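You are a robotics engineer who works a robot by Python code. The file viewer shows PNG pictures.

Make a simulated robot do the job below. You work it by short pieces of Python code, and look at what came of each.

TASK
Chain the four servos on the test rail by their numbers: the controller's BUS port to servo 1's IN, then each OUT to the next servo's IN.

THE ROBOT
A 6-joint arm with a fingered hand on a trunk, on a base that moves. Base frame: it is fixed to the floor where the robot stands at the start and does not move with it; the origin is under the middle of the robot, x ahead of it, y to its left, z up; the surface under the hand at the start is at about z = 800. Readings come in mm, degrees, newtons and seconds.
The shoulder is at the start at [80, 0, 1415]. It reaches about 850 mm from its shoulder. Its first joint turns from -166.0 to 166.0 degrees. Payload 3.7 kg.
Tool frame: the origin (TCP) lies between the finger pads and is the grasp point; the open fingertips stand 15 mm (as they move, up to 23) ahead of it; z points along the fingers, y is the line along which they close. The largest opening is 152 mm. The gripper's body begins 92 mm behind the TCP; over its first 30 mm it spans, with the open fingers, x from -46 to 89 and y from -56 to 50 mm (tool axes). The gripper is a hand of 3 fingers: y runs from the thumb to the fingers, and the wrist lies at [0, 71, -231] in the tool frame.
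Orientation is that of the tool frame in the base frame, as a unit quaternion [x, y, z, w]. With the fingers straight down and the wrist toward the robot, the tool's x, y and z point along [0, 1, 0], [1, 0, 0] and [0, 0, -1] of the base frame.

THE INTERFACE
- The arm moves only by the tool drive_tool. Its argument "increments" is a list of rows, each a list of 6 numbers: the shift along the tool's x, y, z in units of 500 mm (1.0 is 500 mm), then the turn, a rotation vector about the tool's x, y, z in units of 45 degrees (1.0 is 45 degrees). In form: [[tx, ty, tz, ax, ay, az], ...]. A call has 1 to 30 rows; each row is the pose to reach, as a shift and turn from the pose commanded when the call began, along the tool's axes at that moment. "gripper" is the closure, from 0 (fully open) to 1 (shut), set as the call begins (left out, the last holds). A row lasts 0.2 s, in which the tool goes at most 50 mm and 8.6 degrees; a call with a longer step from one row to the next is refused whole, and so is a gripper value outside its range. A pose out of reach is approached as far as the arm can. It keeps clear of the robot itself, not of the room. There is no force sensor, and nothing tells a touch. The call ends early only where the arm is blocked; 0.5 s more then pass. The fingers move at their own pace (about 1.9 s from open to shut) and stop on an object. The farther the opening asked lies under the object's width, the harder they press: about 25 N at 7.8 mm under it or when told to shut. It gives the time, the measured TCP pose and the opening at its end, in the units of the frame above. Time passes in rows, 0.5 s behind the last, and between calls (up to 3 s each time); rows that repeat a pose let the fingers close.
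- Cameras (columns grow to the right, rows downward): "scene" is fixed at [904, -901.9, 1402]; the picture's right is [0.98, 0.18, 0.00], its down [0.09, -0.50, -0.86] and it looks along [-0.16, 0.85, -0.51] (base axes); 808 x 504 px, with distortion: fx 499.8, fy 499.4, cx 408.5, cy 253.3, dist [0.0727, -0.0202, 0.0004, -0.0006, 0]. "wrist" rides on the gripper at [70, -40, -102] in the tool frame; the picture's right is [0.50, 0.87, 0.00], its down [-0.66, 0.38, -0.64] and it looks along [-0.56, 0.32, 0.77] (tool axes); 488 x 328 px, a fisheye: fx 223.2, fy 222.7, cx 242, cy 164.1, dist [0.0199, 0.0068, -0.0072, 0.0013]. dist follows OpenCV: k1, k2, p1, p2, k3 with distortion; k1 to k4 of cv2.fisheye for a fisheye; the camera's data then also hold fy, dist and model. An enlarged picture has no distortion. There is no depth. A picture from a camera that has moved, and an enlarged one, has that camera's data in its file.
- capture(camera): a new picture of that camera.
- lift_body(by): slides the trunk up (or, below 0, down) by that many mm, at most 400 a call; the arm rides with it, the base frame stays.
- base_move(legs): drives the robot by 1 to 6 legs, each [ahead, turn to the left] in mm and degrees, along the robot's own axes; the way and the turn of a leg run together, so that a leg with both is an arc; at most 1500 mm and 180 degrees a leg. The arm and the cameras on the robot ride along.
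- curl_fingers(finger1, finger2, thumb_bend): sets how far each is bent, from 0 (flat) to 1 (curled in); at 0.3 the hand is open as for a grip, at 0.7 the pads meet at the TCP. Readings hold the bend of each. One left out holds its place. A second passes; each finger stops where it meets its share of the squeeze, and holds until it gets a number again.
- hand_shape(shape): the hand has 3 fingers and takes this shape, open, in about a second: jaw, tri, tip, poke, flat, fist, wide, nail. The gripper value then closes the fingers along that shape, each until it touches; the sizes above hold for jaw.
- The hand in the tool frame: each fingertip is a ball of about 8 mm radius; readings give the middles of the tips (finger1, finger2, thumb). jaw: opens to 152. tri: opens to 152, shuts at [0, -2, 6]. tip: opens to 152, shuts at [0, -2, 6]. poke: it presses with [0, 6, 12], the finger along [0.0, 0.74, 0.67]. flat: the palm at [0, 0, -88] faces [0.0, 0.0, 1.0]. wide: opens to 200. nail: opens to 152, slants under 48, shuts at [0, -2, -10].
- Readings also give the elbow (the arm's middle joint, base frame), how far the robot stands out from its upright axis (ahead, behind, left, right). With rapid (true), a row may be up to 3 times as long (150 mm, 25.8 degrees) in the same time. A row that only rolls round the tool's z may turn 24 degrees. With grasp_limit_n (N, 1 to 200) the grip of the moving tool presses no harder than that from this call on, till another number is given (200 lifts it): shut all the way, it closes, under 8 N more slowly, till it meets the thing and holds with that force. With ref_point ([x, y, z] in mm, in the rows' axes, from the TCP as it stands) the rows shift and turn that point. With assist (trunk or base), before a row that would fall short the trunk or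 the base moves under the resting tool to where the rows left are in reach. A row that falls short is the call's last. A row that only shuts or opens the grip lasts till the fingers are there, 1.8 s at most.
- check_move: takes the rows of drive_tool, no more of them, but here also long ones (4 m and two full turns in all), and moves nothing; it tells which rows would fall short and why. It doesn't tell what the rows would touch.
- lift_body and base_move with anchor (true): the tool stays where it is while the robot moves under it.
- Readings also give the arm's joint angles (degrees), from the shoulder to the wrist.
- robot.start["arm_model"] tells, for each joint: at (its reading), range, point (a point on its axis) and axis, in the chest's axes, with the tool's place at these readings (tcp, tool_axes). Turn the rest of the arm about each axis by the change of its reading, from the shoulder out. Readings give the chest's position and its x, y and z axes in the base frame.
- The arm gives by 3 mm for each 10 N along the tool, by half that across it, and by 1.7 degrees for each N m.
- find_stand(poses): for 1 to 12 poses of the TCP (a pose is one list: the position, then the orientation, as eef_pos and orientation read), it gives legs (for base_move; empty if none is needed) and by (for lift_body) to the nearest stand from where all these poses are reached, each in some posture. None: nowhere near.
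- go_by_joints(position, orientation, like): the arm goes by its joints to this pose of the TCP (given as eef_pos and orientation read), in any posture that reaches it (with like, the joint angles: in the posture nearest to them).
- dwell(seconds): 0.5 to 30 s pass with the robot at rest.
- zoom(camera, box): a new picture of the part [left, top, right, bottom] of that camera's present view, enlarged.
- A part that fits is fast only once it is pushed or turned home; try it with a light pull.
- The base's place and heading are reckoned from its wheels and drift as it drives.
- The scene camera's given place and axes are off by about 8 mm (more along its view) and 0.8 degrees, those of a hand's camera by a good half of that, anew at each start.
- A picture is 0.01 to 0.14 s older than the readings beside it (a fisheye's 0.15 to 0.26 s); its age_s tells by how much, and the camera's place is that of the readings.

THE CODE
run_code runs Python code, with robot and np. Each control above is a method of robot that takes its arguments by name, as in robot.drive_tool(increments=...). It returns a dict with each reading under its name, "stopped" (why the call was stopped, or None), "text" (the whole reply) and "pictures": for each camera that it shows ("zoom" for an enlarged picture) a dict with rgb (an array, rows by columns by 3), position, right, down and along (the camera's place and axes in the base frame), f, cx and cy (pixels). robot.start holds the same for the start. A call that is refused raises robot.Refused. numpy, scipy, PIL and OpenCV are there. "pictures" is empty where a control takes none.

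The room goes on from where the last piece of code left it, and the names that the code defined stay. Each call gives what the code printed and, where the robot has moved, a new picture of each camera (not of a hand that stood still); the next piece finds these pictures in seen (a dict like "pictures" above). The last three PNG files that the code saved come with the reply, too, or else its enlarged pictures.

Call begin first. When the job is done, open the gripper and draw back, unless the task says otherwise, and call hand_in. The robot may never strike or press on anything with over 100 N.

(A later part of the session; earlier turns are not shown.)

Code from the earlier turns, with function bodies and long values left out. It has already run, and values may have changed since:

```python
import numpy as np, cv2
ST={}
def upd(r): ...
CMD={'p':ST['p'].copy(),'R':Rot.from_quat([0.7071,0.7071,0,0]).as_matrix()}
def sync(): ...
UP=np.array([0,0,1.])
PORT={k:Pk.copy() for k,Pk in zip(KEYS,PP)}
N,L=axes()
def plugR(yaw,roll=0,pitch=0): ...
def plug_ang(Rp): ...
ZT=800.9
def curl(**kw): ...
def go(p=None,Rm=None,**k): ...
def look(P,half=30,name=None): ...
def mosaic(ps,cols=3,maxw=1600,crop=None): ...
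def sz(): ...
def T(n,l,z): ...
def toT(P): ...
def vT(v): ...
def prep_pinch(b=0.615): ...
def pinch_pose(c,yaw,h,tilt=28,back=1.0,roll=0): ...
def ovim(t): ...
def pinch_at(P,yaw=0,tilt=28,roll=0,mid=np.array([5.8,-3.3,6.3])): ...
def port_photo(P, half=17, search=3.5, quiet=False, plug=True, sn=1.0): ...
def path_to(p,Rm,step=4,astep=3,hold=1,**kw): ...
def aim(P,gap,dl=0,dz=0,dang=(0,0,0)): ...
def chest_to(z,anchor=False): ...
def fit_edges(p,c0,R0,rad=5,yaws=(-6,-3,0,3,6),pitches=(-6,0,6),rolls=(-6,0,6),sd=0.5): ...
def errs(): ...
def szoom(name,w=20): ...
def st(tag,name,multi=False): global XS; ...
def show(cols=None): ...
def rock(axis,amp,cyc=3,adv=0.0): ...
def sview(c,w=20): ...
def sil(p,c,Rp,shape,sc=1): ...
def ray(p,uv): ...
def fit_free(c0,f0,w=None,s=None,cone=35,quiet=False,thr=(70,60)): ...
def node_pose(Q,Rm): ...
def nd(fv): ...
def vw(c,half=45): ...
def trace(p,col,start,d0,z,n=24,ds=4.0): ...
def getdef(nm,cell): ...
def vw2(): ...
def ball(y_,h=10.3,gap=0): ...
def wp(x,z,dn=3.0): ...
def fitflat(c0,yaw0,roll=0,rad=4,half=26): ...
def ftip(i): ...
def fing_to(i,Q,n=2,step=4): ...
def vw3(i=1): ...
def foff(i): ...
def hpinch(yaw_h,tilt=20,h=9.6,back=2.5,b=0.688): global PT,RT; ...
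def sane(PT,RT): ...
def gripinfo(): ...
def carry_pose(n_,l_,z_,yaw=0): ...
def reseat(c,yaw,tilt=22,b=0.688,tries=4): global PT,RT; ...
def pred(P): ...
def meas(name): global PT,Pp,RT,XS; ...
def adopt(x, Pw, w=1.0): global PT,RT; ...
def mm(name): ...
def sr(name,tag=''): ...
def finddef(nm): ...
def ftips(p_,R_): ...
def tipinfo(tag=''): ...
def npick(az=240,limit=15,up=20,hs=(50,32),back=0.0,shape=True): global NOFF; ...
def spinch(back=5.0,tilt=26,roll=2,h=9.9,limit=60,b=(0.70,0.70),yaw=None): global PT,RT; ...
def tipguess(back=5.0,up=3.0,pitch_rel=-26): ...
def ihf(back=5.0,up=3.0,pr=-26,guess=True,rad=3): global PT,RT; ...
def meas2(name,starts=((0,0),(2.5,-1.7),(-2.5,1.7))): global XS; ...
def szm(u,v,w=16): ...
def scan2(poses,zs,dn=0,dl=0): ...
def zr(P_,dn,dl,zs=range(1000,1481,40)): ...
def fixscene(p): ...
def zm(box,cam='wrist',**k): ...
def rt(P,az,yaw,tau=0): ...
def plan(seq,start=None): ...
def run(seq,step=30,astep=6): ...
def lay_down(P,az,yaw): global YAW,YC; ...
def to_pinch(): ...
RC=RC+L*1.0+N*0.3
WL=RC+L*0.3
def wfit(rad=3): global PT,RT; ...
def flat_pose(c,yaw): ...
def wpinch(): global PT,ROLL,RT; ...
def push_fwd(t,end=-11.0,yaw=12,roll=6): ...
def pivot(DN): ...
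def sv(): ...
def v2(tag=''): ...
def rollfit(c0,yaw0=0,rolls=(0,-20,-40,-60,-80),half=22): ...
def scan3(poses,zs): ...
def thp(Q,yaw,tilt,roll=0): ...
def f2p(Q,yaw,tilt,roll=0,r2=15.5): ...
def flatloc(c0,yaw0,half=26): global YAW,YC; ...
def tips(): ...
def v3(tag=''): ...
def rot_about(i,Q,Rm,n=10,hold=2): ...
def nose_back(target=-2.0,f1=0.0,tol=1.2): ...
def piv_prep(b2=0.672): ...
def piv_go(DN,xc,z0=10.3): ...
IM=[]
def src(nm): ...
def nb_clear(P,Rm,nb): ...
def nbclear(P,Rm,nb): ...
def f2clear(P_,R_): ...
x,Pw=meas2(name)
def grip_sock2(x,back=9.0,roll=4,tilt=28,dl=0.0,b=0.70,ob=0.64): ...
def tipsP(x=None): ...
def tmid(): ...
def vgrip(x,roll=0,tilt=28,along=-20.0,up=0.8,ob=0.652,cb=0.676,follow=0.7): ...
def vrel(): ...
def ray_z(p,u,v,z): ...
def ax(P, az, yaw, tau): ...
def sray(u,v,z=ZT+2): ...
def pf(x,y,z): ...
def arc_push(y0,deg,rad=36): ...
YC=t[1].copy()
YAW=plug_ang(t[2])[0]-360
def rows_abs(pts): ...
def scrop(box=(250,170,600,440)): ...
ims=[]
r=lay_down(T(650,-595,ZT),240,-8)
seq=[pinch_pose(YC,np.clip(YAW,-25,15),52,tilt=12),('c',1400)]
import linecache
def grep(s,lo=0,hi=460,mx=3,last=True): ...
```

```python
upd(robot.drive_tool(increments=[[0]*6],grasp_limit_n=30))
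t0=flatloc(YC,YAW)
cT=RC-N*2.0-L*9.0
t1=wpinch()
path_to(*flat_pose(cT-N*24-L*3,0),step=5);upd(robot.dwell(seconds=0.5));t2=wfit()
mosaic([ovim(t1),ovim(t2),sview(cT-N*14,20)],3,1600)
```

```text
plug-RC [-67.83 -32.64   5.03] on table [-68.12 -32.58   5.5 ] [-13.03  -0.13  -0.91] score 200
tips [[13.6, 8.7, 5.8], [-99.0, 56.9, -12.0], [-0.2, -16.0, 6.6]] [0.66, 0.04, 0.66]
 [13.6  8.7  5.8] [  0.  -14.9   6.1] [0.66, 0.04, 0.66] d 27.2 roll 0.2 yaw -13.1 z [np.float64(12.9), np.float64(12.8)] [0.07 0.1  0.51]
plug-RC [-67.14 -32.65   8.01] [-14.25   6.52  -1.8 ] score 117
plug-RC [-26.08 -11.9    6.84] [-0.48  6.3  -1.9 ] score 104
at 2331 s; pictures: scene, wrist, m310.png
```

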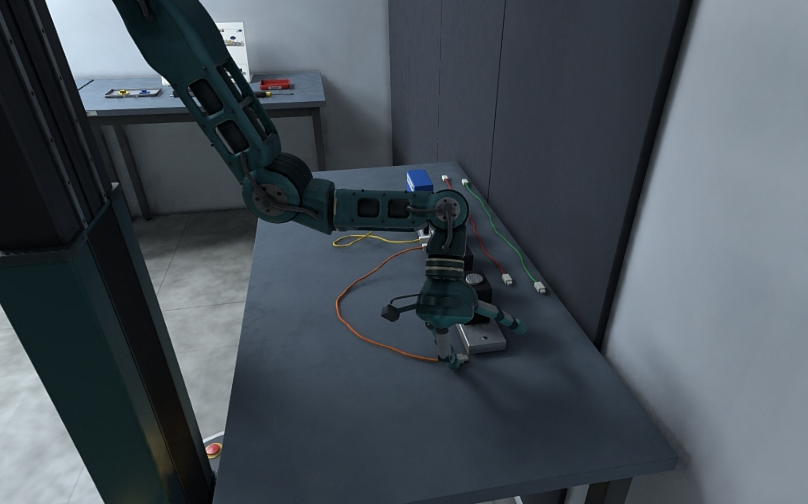

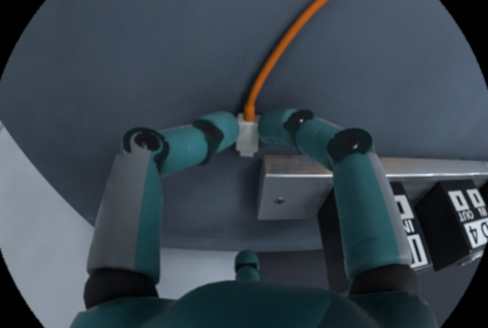

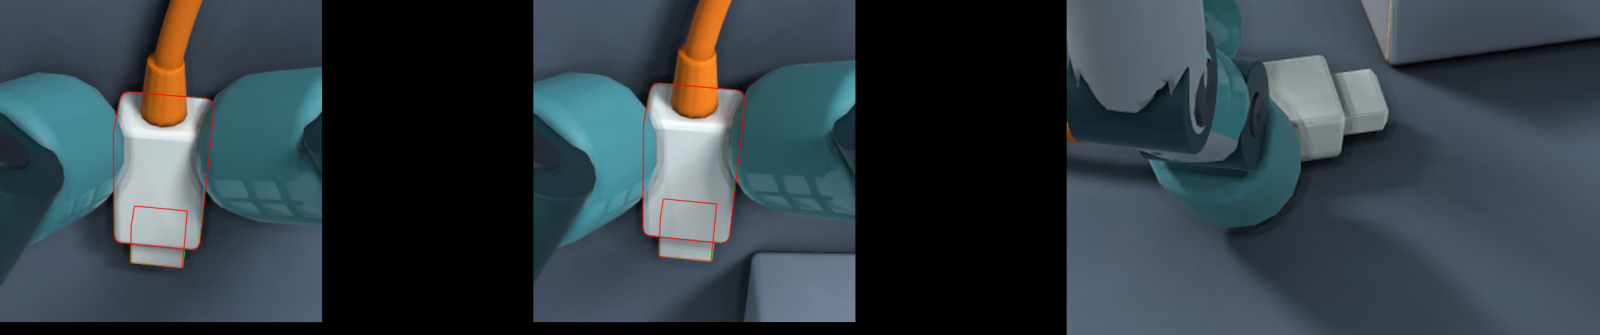

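```python
path_to(*flat_pose(cT-N*6-L*1,0),step=5,hold=0);P_,R_=flat_pose(cT+N*0.8+L*0.5,0);path_to(P_-UP*1.2,R_,step=2.5,hold=1);print(errs())
curl(finger1=0.56,thumb_bend=0.625)
go(CMD['p']+UP*10-N*3,step=4,hold=1,quiet=True);upd(robot.dwell(seconds=0.5))
t=flatloc(cT+UP*5.5,0);mosaic([ovim(t),sview(cT,20)],2,1400)
grep('piv_prep(',hi=395,mx=1)
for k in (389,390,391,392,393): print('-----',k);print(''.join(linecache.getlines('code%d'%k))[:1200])
```

```text
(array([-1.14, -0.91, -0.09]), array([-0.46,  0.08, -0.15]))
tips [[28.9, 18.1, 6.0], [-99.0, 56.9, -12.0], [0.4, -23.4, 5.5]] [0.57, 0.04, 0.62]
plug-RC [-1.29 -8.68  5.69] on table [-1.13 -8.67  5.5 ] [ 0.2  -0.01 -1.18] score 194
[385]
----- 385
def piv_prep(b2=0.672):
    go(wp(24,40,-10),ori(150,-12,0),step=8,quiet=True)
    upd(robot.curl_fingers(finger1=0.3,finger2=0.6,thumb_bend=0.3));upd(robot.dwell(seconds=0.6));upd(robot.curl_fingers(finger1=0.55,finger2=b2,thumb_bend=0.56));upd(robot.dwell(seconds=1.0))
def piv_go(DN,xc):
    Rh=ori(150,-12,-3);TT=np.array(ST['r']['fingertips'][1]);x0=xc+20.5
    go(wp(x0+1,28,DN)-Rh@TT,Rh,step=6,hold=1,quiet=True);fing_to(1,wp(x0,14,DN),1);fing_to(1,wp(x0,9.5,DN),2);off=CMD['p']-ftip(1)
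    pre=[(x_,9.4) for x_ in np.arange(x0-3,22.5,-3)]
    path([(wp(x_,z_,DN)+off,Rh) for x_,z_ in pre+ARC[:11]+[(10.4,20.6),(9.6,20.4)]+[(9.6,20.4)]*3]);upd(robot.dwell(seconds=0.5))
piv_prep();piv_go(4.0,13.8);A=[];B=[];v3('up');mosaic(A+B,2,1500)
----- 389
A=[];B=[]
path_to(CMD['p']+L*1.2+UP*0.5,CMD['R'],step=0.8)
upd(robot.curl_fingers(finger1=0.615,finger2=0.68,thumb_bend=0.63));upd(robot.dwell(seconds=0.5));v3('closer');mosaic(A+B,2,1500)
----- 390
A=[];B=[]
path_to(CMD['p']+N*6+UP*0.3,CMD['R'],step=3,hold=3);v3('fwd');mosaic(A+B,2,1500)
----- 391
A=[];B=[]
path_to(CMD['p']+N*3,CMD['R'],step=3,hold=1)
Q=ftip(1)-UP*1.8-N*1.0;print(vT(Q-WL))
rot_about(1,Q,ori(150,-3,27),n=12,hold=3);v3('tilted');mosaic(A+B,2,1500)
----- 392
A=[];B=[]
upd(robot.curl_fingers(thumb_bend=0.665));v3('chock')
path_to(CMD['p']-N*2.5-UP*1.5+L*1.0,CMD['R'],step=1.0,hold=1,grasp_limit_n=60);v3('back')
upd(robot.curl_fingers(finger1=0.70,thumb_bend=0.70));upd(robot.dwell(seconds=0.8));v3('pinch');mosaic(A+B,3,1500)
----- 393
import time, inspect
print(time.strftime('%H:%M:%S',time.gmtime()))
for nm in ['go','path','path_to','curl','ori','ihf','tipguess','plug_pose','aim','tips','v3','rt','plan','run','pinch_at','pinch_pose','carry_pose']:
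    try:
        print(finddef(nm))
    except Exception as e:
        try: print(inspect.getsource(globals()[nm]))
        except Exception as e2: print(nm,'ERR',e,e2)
at 2336 s; pictures: scene, wrist, m311.png
```

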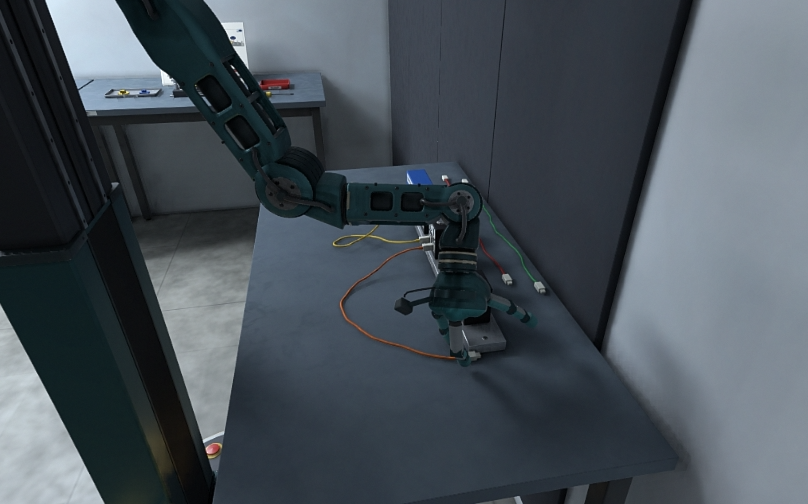

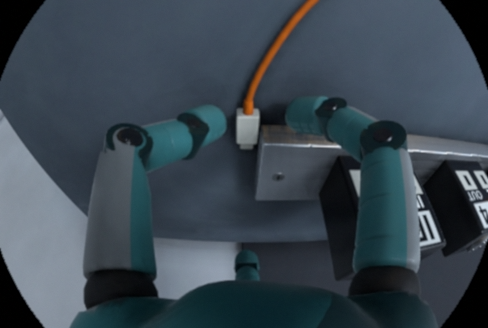

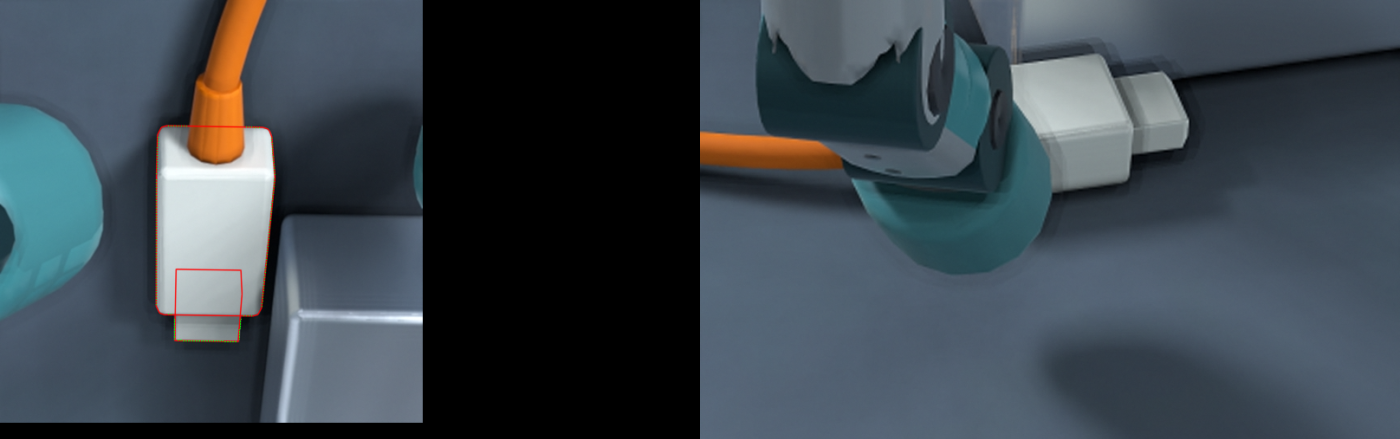

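```python
go(CMD['p']+UP*12,step=6,hold=1,quiet=True)
piv_prep(0.66);print(ST['q'],ST['r']['fingertips'])
t=flatloc(YC,YAW)
nc=(YC-WL)@N;xc=-(YC-WL)@L
ok=piv_go(nc+3.0,xc,9.8);A=[];B=[];v3('up');mosaic(A+B,2,1500)
```

```text
[  15.9   32.8    0.    50.8  -36.2 -101.4  -65.6] [[32.3, 18.4, 6.7], [-13.6, 8.4, 6.9], [-0.1, -34.8, 5.8]]
plug-RC [-1.35 -9.58  5.35] on table [-1.44 -9.58  5.5 ] [-0.03  0.2  -0.77] score 201
finger at [0.94 0.23 0.05] [-13.6, 8.4, 6.9]
finger at [ 1.28 -0.01  0.45] [-13.6, 8.4, 6.9]
up tips (n,x,z) [[-26.8, -25.9, 24.0], [5.5, 14.5, 23.2], [-38.0, 35.4, 25.0]] [-0.11 -0.16  1.47] [0.55, 0.64, 0.56]
at 2350 s; pictures: scene, wrist, m312.png
```

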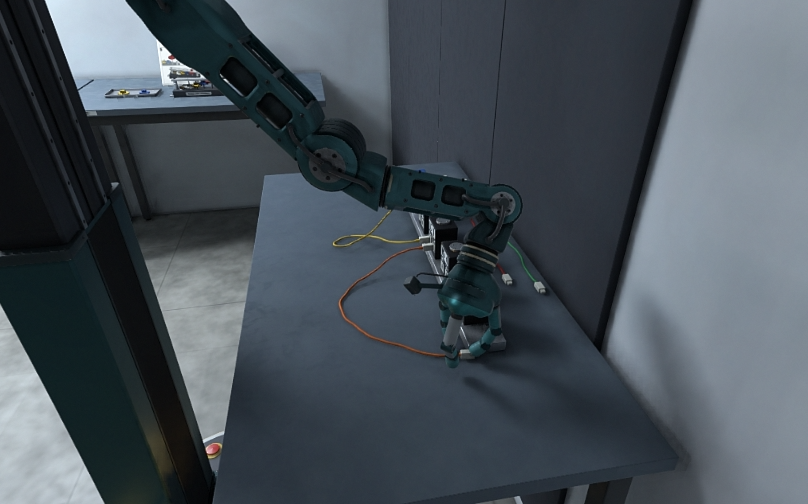

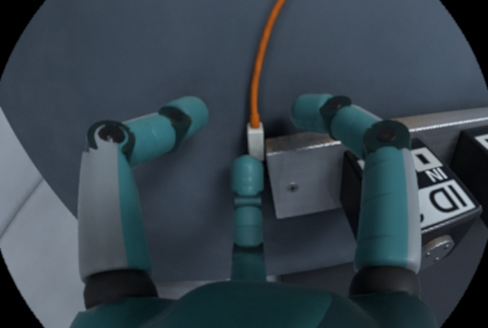

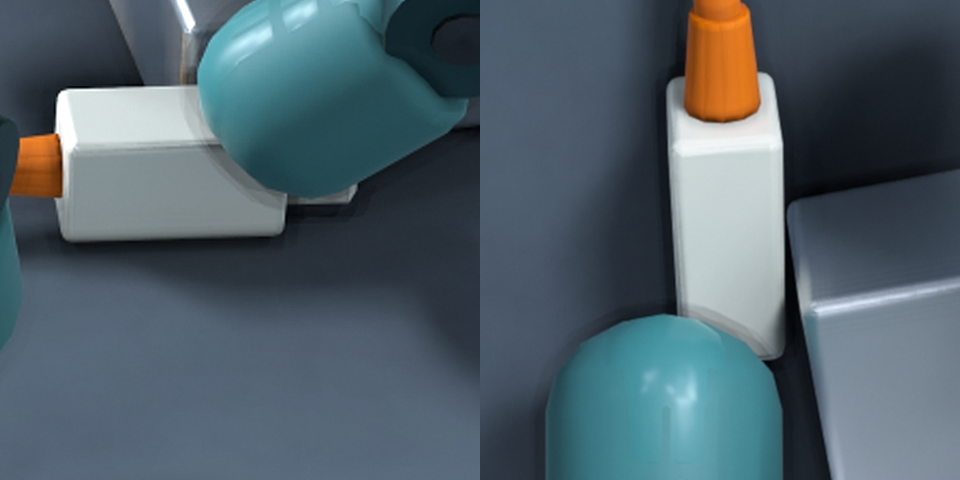

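```python
path_to(CMD['p']+UP*14-L*4,CMD['R'],step=4,hold=1)
path_to(*pinch_at(wp(7,42,-14),-5,20,2),step=6,astep=4,hold=1)
prep_pinch(0.615)
YC=wp(6,7,-3);YAW=-8
p=look(YC,26);t=fit_edges(p,YC,plugR(YAW,90),rad=4,yaws=(-6,0,6),pitches=(0,),rolls=(0,),sd=0.3);print(vT(t[1]-RC),plug_ang(t[2]),t[3]['score'])
mosaic([ovim(t),sview(YC,18)],2,1400)
```

```text
tips [[22.3, 13.3, 6.7], [-99.3, 56.4, -12.3], [0.1, -26.7, 5.8]] [0.61, 0.03, 0.61]
[-2.49 -4.89  7.86] [-9.34 90.36 -0.18] 190.397049136171
at 2355 s; pictures: scene, wrist, m313.png
```

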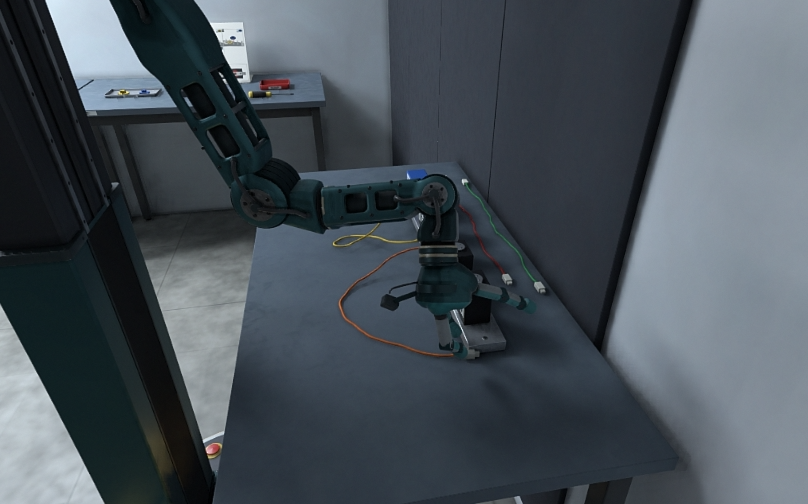

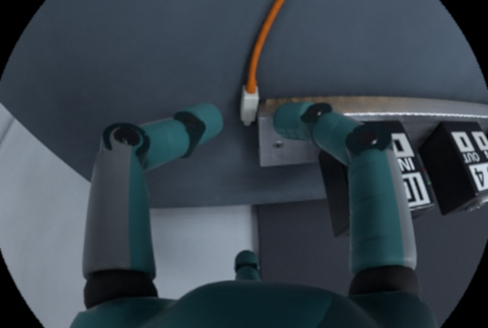

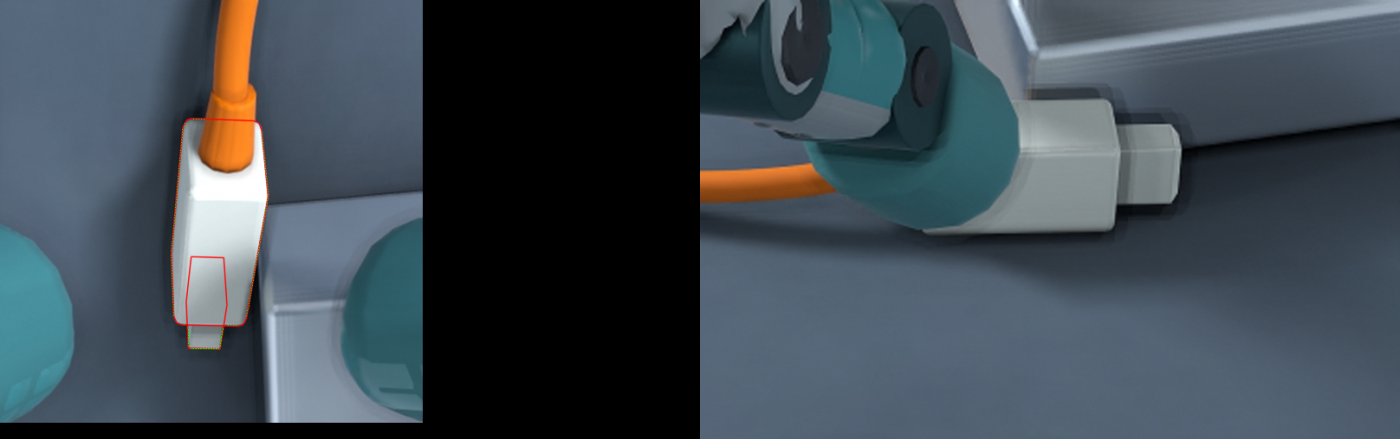

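```python
YC=t[1].copy();YC[2]=ZT+7;YAW=plug_ang(t[2])[0];ROLL=90
spinch(back=9.0,yaw=-5,b=(0.685,0.685),limit=60,h=9.9)
tips()
path_to(CMD['p']-N*30-L*3+UP*0.5,CMD['R'],step=4,hold=2);upd(robot.dwell(seconds=0.6));tipinfo()
t=ihf(back=8,up=3.0);mosaic([ovim(t),sview(t[1],16)],2,1400)
```

```text
tips [[17.2, 10.4, 5.3], [-99.3, 56.4, -12.3], [-0.4, -20.4, 5.5]] [0.64, 0.03, 0.64]
open [17.2 10.4  5.3] [ -0.4 -20.4   5.5] [0.64, 0.03, 0.64] d 35.5 roll 2.0 yaw -5.1 z [np.float64(10.6), np.float64(9.3)] [0.78 0.48 0.62]
tips [[5.3, 2.9, 4.3], [-99.3, 56.4, -12.3], [0.0, -17.3, 3.8]] [0.71, 0.03, 0.63]
closed [5.3 2.9 4.3] [  0.  -17.3   3.8] [0.71, 0.03, 0.63] d 20.9 roll 7.2 yaw -19.4 z [np.float64(12.4), np.float64(9.8)] [-1.02  0.   -0.98]
later [12.1  7.5  6.4] [  0.  -11.2   6.1] [0.67, 0.03, 0.69] d 22.3 roll -0.2 yaw -2.8 z [np.float64(9.2), np.float64(9.3)] [-0.67  0.08 -0.98]
tips (n,x,z) [[-11.0, -8.8, 9.2], [88.0, 15.7, 78.2], [-12.1, 13.5, 9.3]] [-0.67  0.08 -0.98] [0.67, 0.03, 0.69]
 [12.1  7.5  6.4] [ -0.2 -12.    7.5] [0.67, 0.03, 0.69] d 23.1 roll 3.3 yaw -1.8 z [np.float64(10.1), np.float64(8.8)] [ 0.42  0.07 -0.58]
plug [ 688.18 -563.75  809.21] [-8.01 95.71 -1.42] score 68 [-1.16  0.63 11.87]
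tips in plug frame (along, up) [[-10.3, 0.3], [-7.8, 1.4]] [12.1  7.5  6.4] [ -0.2 -12.    7.5]
at 2365 s; pictures: scene, wrist, m314.png
```

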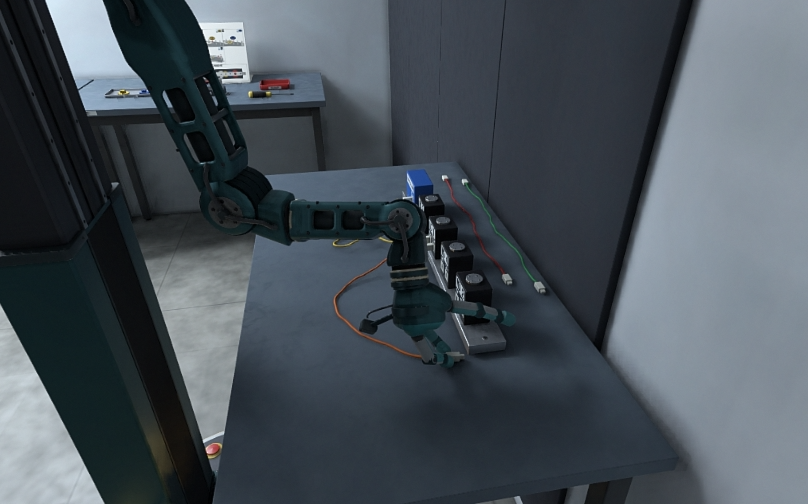

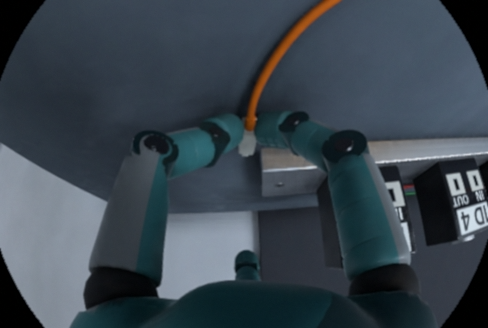

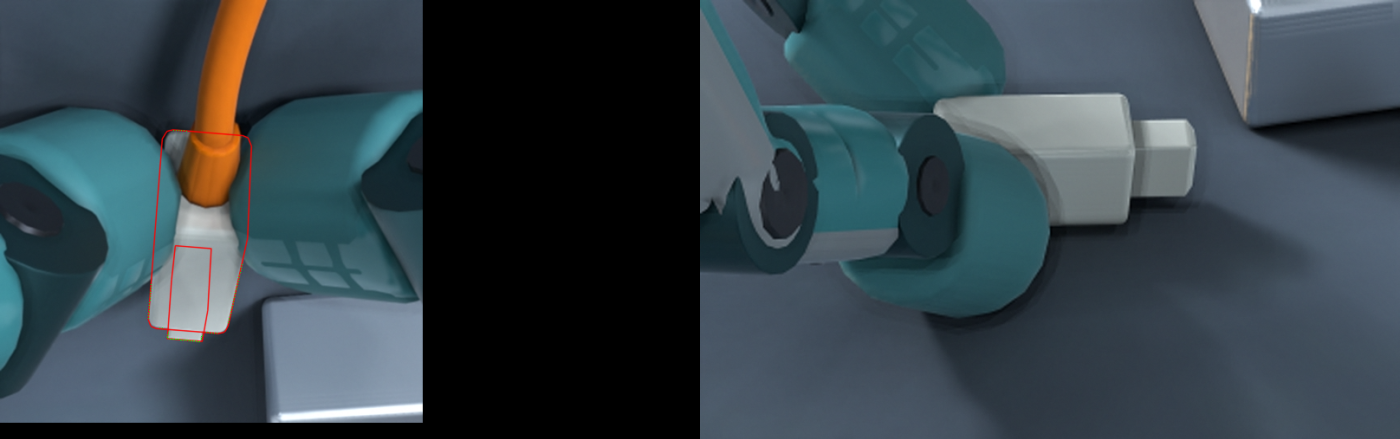

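```python
path_to(CMD['p']-UP*0.6,CMD['R'],step=2,hold=1)
curl(finger1=0.63,thumb_bend=0.63);upd(robot.dwell(seconds=0.5))
go(CMD['p']+UP*12,step=4,hold=1,quiet=True);upd(robot.dwell(seconds=0.4))
YC=t[1].copy();YC[2]=ZT+7;YAW=-8
p=look(YC,26);t=fit_edges(p,YC,plugR(YAW,90),rad=4,yaws=(-6,0,6),pitches=(0,),rolls=(0,),sd=0.3);print(vT(t[1]-RC),plug_ang(t[2]),t[3]['score']);o0=ovim(t)
YC=t[1].copy();YC[2]=ZT+7;YAW=plug_ang(t[2])[0]
if t[3]['score']>100:
    spinch(back=6.0,tilt=29,b=(0.705,0.705),h=10.2)
    path_to(CMD['p']+UP*4,CMD['R'],step=2,hold=2);upd(robot.dwell(seconds=1.5));tipinfo()
    t=ihf(back=5.5,up=3.0,pr=-29)
mosaic([o0,ovim(t),sview(t[1],16)],3,1600)
```

```text
tips [[15.7, 9.5, 7.5], [-99.3, 56.4, -12.3], [0.0, -18.0, 6.4]] [0.64, 0.03, 0.64]
Traceback (most recent call last):
  File "code455", line 3, in <module>
    go(CMD['p']+UP*12,step=4,hold=1,quiet=True);upd(robot.dwell(seconds=0.4))
                                                    ~~~~~~~~~~~^^^^^^^^^^^^^
Refused: 0.4 is not a number from 0.5 to 30
at 2368 s; pictures: scene, wrist
```

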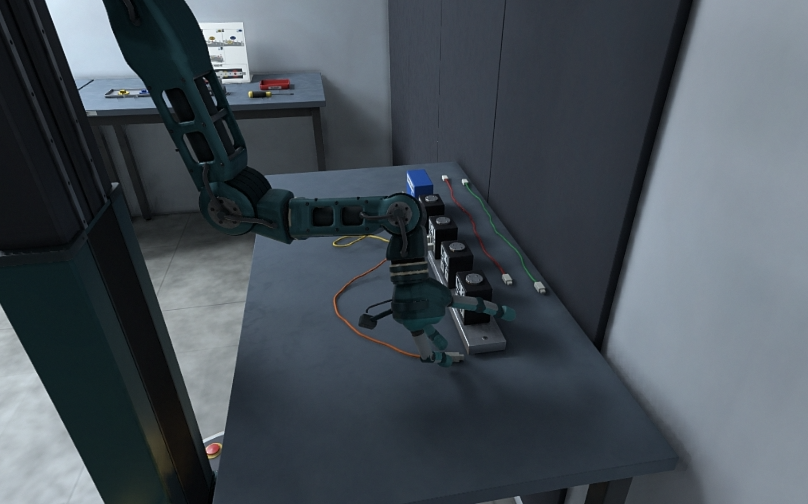

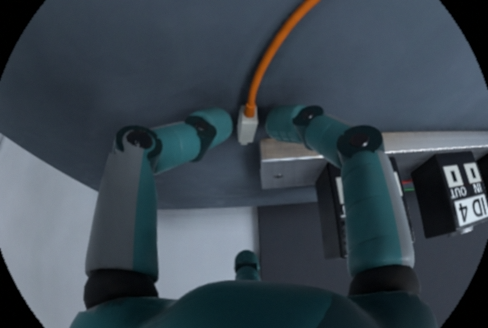

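```python
YC=t[1].copy();YC[2]=ZT+7;YAW=-8
p=look(YC,26);t=fit_edges(p,YC,plugR(YAW,90),rad=4,yaws=(-6,0,6),pitches=(0,),rolls=(0,),sd=0.3);print(vT(t[1]-RC),plug_ang(t[2]),t[3]['score']);o0=ovim(t)
YC=t[1].copy();YC[2]=ZT+7;YAW=plug_ang(t[2])[0]
if t[3]['score']>100:
    spinch(back=6.0,tilt=29,b=(0.705,0.705),h=10.2)
    path_to(CMD['p']+UP*4,CMD['R'],step=2,hold=2);upd(robot.dwell(seconds=1.5));tipinfo()
    t=ihf(back=5.5,up=3.0,pr=-29)
mosaic([o0,ovim(t),sview(t[1],16)],3,1600)
```

```text
[-30.43  -7.36  10.14] [-10.94  89.94  -0.6 ] 167.2590359189194
tips [[16.7, 10.1, 5.9], [-99.3, 56.4, -12.3], [-0.2, -19.3, 5.9]] [0.64, 0.03, 0.63]
open [16.7 10.1  5.9] [ -0.1 -19.3   6.2] [0.64, 0.03, 0.65] d 33.9 roll 2.2 yaw -10.8 z [np.float64(10.3), np.float64(9.1)] [-0.98 -0.69  0.66]
tips [[10.9, 5.5, 8.7], [-99.3, 56.4, -12.3], [-0.3, -13.4, 9.4]] [0.67, 0.03, 0.7]
closed [10.9  5.5  8.7] [ -0.3 -13.4   9.4] [0.67, 0.03, 0.7] d 22.0 roll 2.8 yaw -9.3 z [np.float64(10.9), np.float64(9.8)] [-1.61 -0.66  2.56]
later [10.9  5.5  8.7] [ -0.3 -13.4   9.4] [0.67, 0.03, 0.7] d 22.0 roll 2.8 yaw -9.3 z [np.float64(11.0), np.float64(9.9)] [-1.58 -0.57  2.66]
 [10.7  6.1  8.9] [  0.3 -13.6   9.8] [0.67, 0.03, 0.7] d 22.3 roll 4.9 yaw -11.5 z [np.float64(12.2), np.float64(10.4)] [-0.35  0.35 -0.24]
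plug [ 689.74 -565.59  809.24] [-15.64  96.58  -1.7 ] score 65 [ 1.53 -3.17 14.73]
tips in plug frame (along, up) [[-6.9, 2.3], [-5.2, 3.0]] [10.7  6.1  8.9] [  0.3 -13.6   9.8]
at 2376 s; pictures: scene, wrist, m315.png
```

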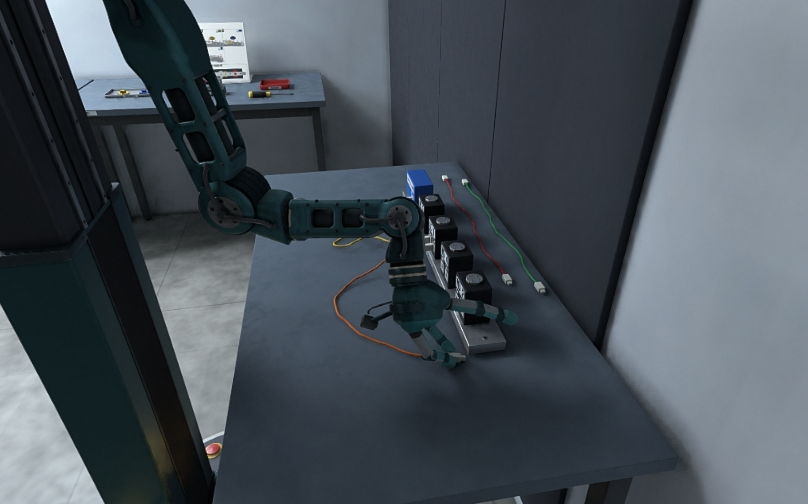

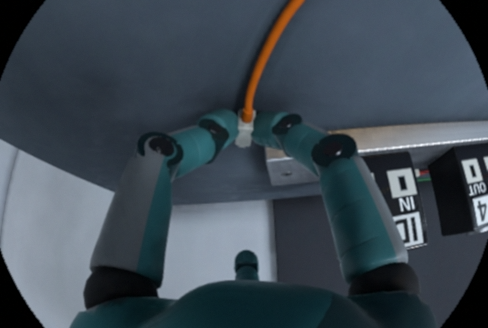

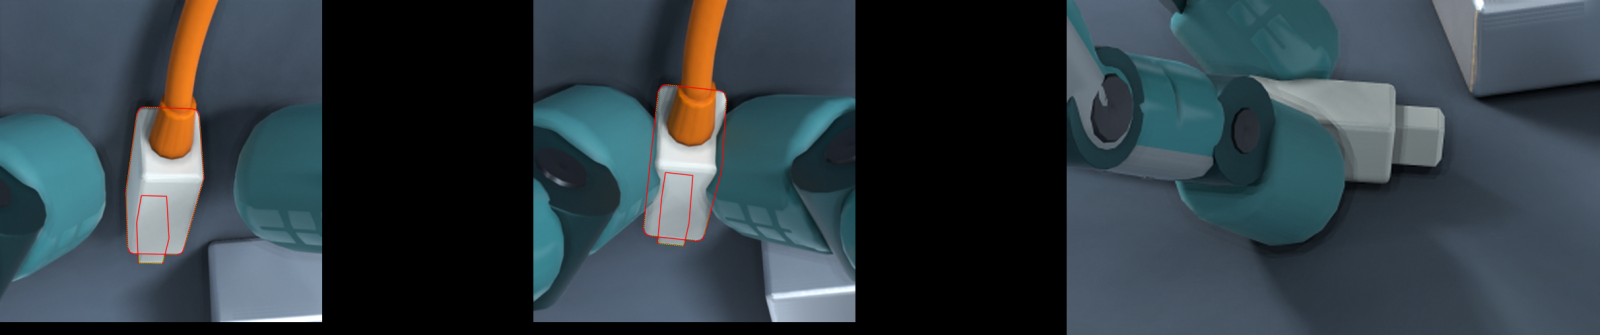

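```python
name='2IN'
seq=[carry_pose(672,-570,825,-10),carry_pose(660,-560,858,-4),carry_pose(662,-490,856),aim(PORT[name],28)]
ok,_=plan(seq)
if ok:
    run(seq,step=14,astep=4);upd(robot.dwell(seconds=0.8));tipinfo();t=ihf(back=5.5,up=3.0,pr=-29);o=ovim(t)
    Pp=port_photo(PORT[name]);mosaic([o,szoom(name)],cols=2)
```

```text
[ 667 -566  839] err 0.0 [ 16   0   0  96 -37 -82 -61] clear 31
[ 655 -557  872] err 0.0 [ 17  -3   0 106 -35 -84 -71] clear 44
[ 657 -487  870] err 0.0 [  4  -6   0 109 -37 -89 -63] clear 24
[ 672 -451  860] err 0.0 [ -4  -4   0 104 -39 -92 -56] clear 15
 [10.7  6.1  8.9] [  0.3 -13.6   9.8] [0.67, 0.03, 0.7] d 22.3 roll -2.0 yaw 4.3 z [np.float64(45.8), np.float64(46.6)] [ 0.51 -0.43 -1.7 ]
plug [ 677.07 -453.2   845.19] [ 0.52 90.12 -0.22] score 65 [ 1.5  -2.42 13.97]
tips in plug frame (along, up) [[-6.7, 1.5], [-5.2, 2.3]] [10.7  6.1  8.9] [  0.3 -13.6   9.8]
port offset [ 1.08 -0.71  1.23] corr 0.93 78 med px 0.11
at 2382 s; pictures: scene, wrist, m316.png
```

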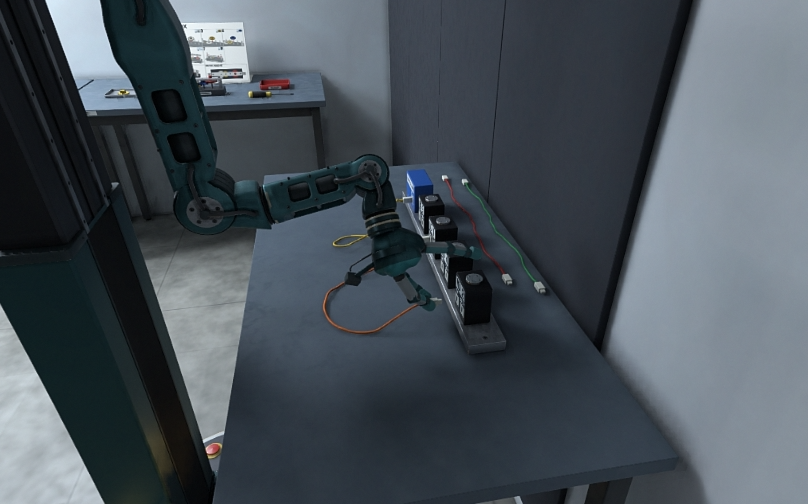

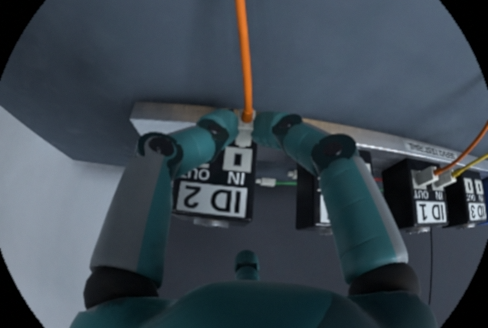

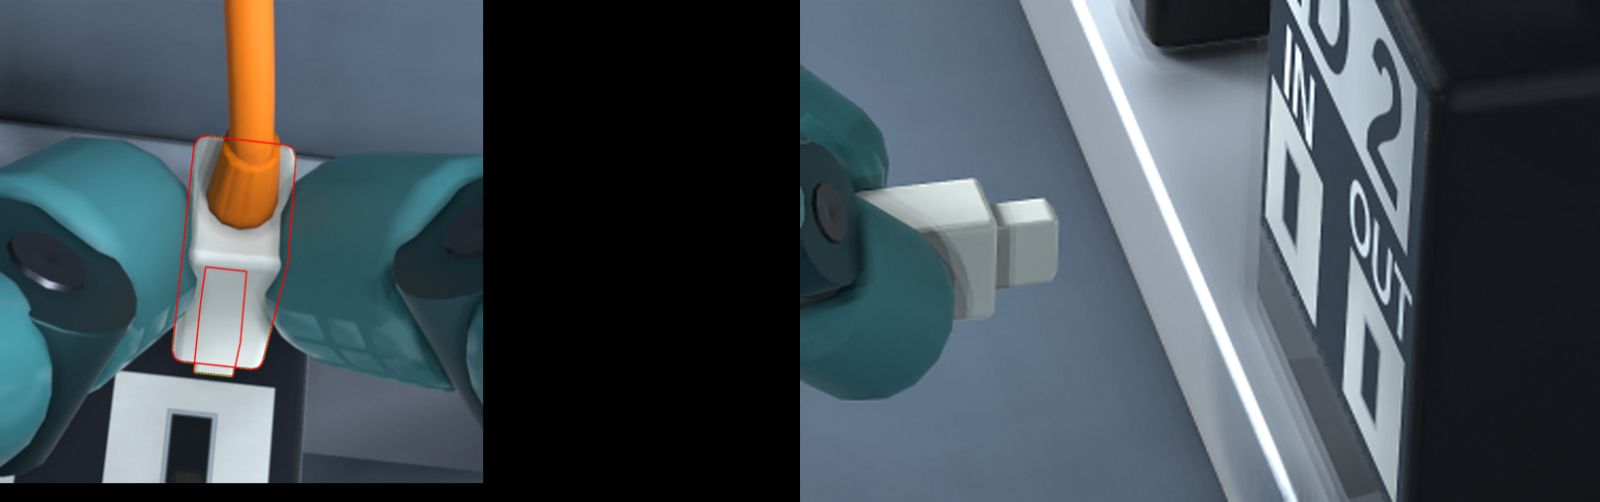

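```python
def approach(gaps=(14,7,3),DA=(0,0,0),w=0.7):
    global x,Pw
    for g in gaps:
        path_to(*aim(Pp,g,dang=DA),step=3,astep=2.5,hold=2);upd(robot.dwell(seconds=0.5));x,Pw=meas2(name)
        x0=pred(Pp);x1=x.copy();x1[3:]=x0[3:]+np.clip(x[3:]-x0[3:],-2,2)*0.6;adopt(x1,Pw,w)
approach();show()
```

```text
2IN depth -12.2  l -0.7 z -1.4  yaw -0.4 pitch 0.2 roll -0.3 score 90 [77, 46] port [ 0.2 -0.7  0.7]
    pred [-14.   0.   0.   0.  -0.  -0.] [ 0.85  0.44 -0.21]
2IN depth -6.6  l -0.4 z -0.4  yaw -0.8 pitch 0.0 roll 0.2 score 85 [79, 28] port [ 0.5 -0.7  0.6]
    pred [-7. -0.  0.  0. -0. -0.] [ 0.43  0.5  -0.59]
2IN depth -3.1  l 0.1 z 0.3  yaw -1.0 pitch 0.7 roll -0.5 score 59 [41, 28] port [ 0.6 -1.1  0.4]
    pred [-3. -0.  0.  0. -0. -0.] [-0.35 -0.09 -0.7 ]
at 2387 s; pictures: scene, wrist, m317.png
```

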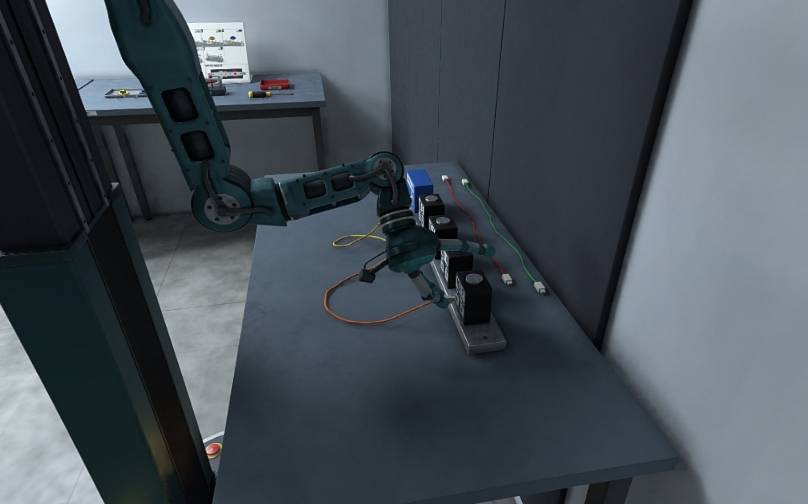

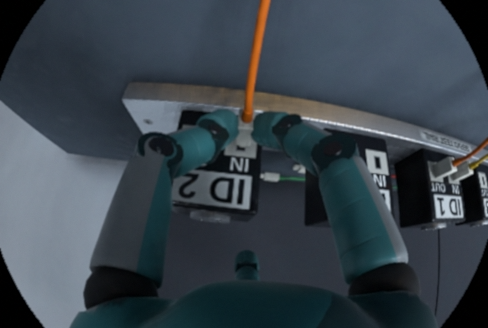

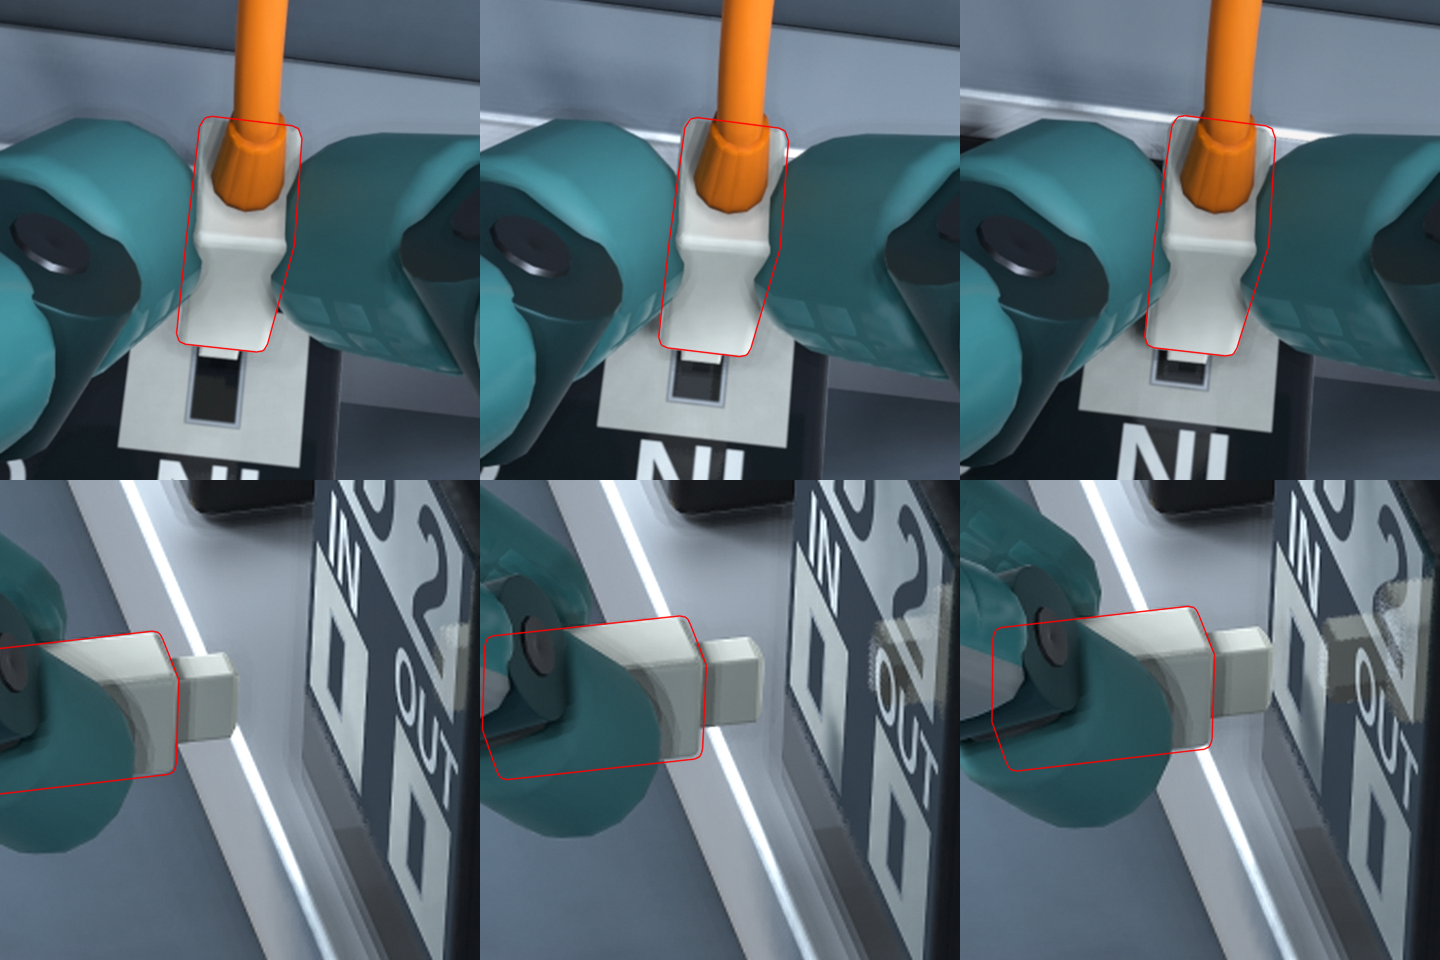

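```python
path_to(*aim(Pp,-0.8),step=1.3,hold=2);sr(name,'in')
path_to(CMD['p']+N*3.2,CMD['R'],step=1.1,hold=2);sr(name,'push')
XS=np.array([2.5,0,0,0,0,0.]);st('m',name,True);show()
```

```text
in [-0.23  0.15 -1.47] [10.7, 6.1, 8.9] [0.3, -13.6, 9.8]
    push [-2.4  -1.33 -1.57] [10.7, 6.1, 8.9] [0.3, -13.6, 9.8]
2IN depth 3.0  l -0.1 z -0.7  yaw -0.1 pitch -2.1 roll -1.2 score 61 [42, 33] port [ 1.1 -1.   0.8]
    m [-2.4  -1.33 -1.57] [10.7, 6.1, 8.9] [0.3, -13.6, 9.8]
at 2389 s; pictures: scene, wrist, m318.png
```

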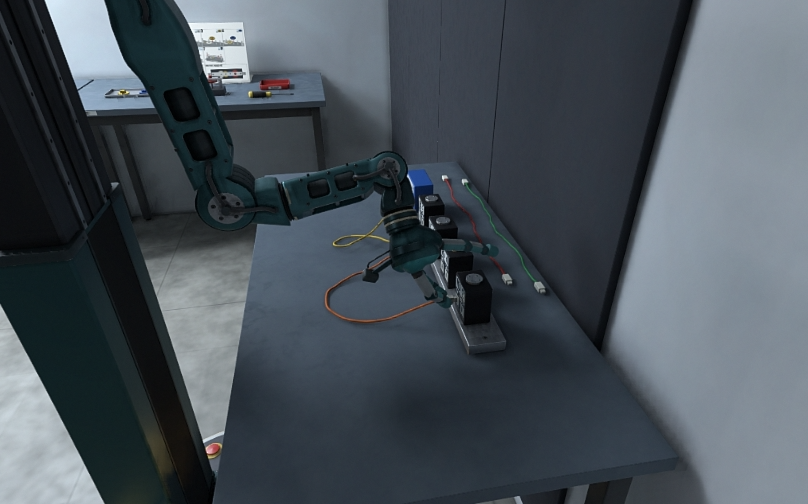

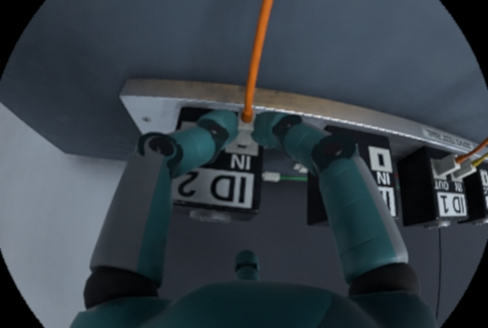

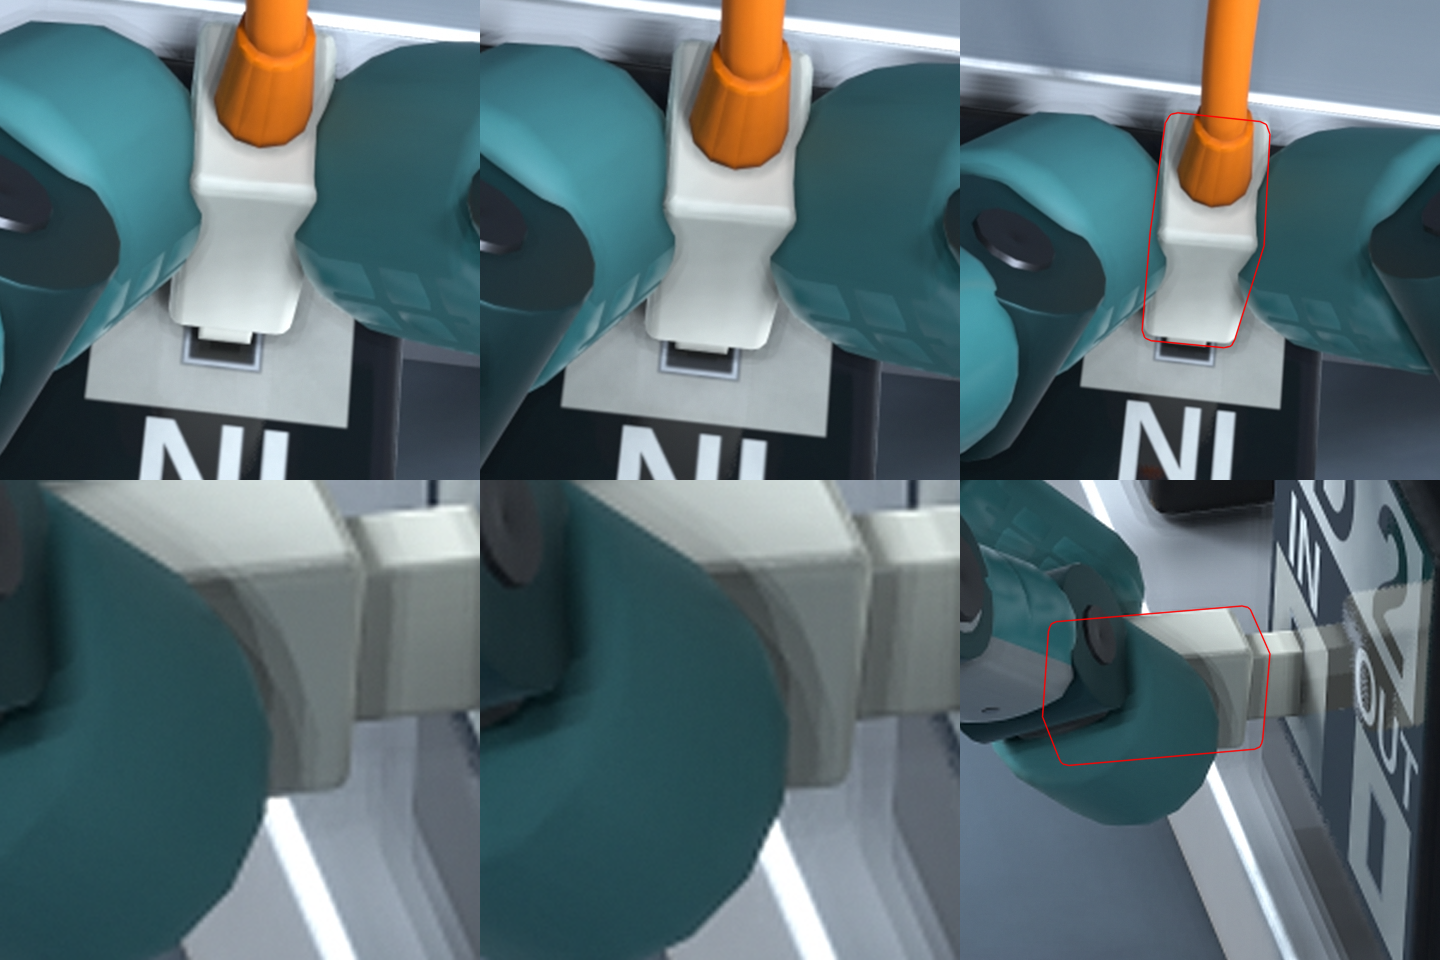

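```python
def sr(name,tag=''):
    s=szoom(name);cr=s['rgb'][134:374,300:540] if name[0]=='2' else s['rgb'][154:354,290:490]
    IM.append([look(Pp-N*12,17)['rgb'][4:484,4:484],cv2.resize(cr,(480,480),interpolation=cv2.INTER_CUBIC)]);tp=ST['r']['fingertips'];print('   ',tag,errs()[0],tp[0],tp[2])
path_to(CMD['p']-N*1.6+UP*1.3,CMD['R'],step=1.1,hold=2);sr(name,'up')
path_to(CMD['p']+N*1.6,CMD['R'],step=1.1,hold=1);rock(L,1.2,1,0.3);sr(name,'push')
show()
```

```text
up [ 0.18  0.33 -0.07] [10.7, 6.1, 8.9] [0.3, -15.0, 9.3]
    push [-1.66 -1.41  0.03] [10.7, 6.1, 8.9] [0.3, -15.0, 9.3]
at 2392 s; pictures: scene, wrist, m319.png
```

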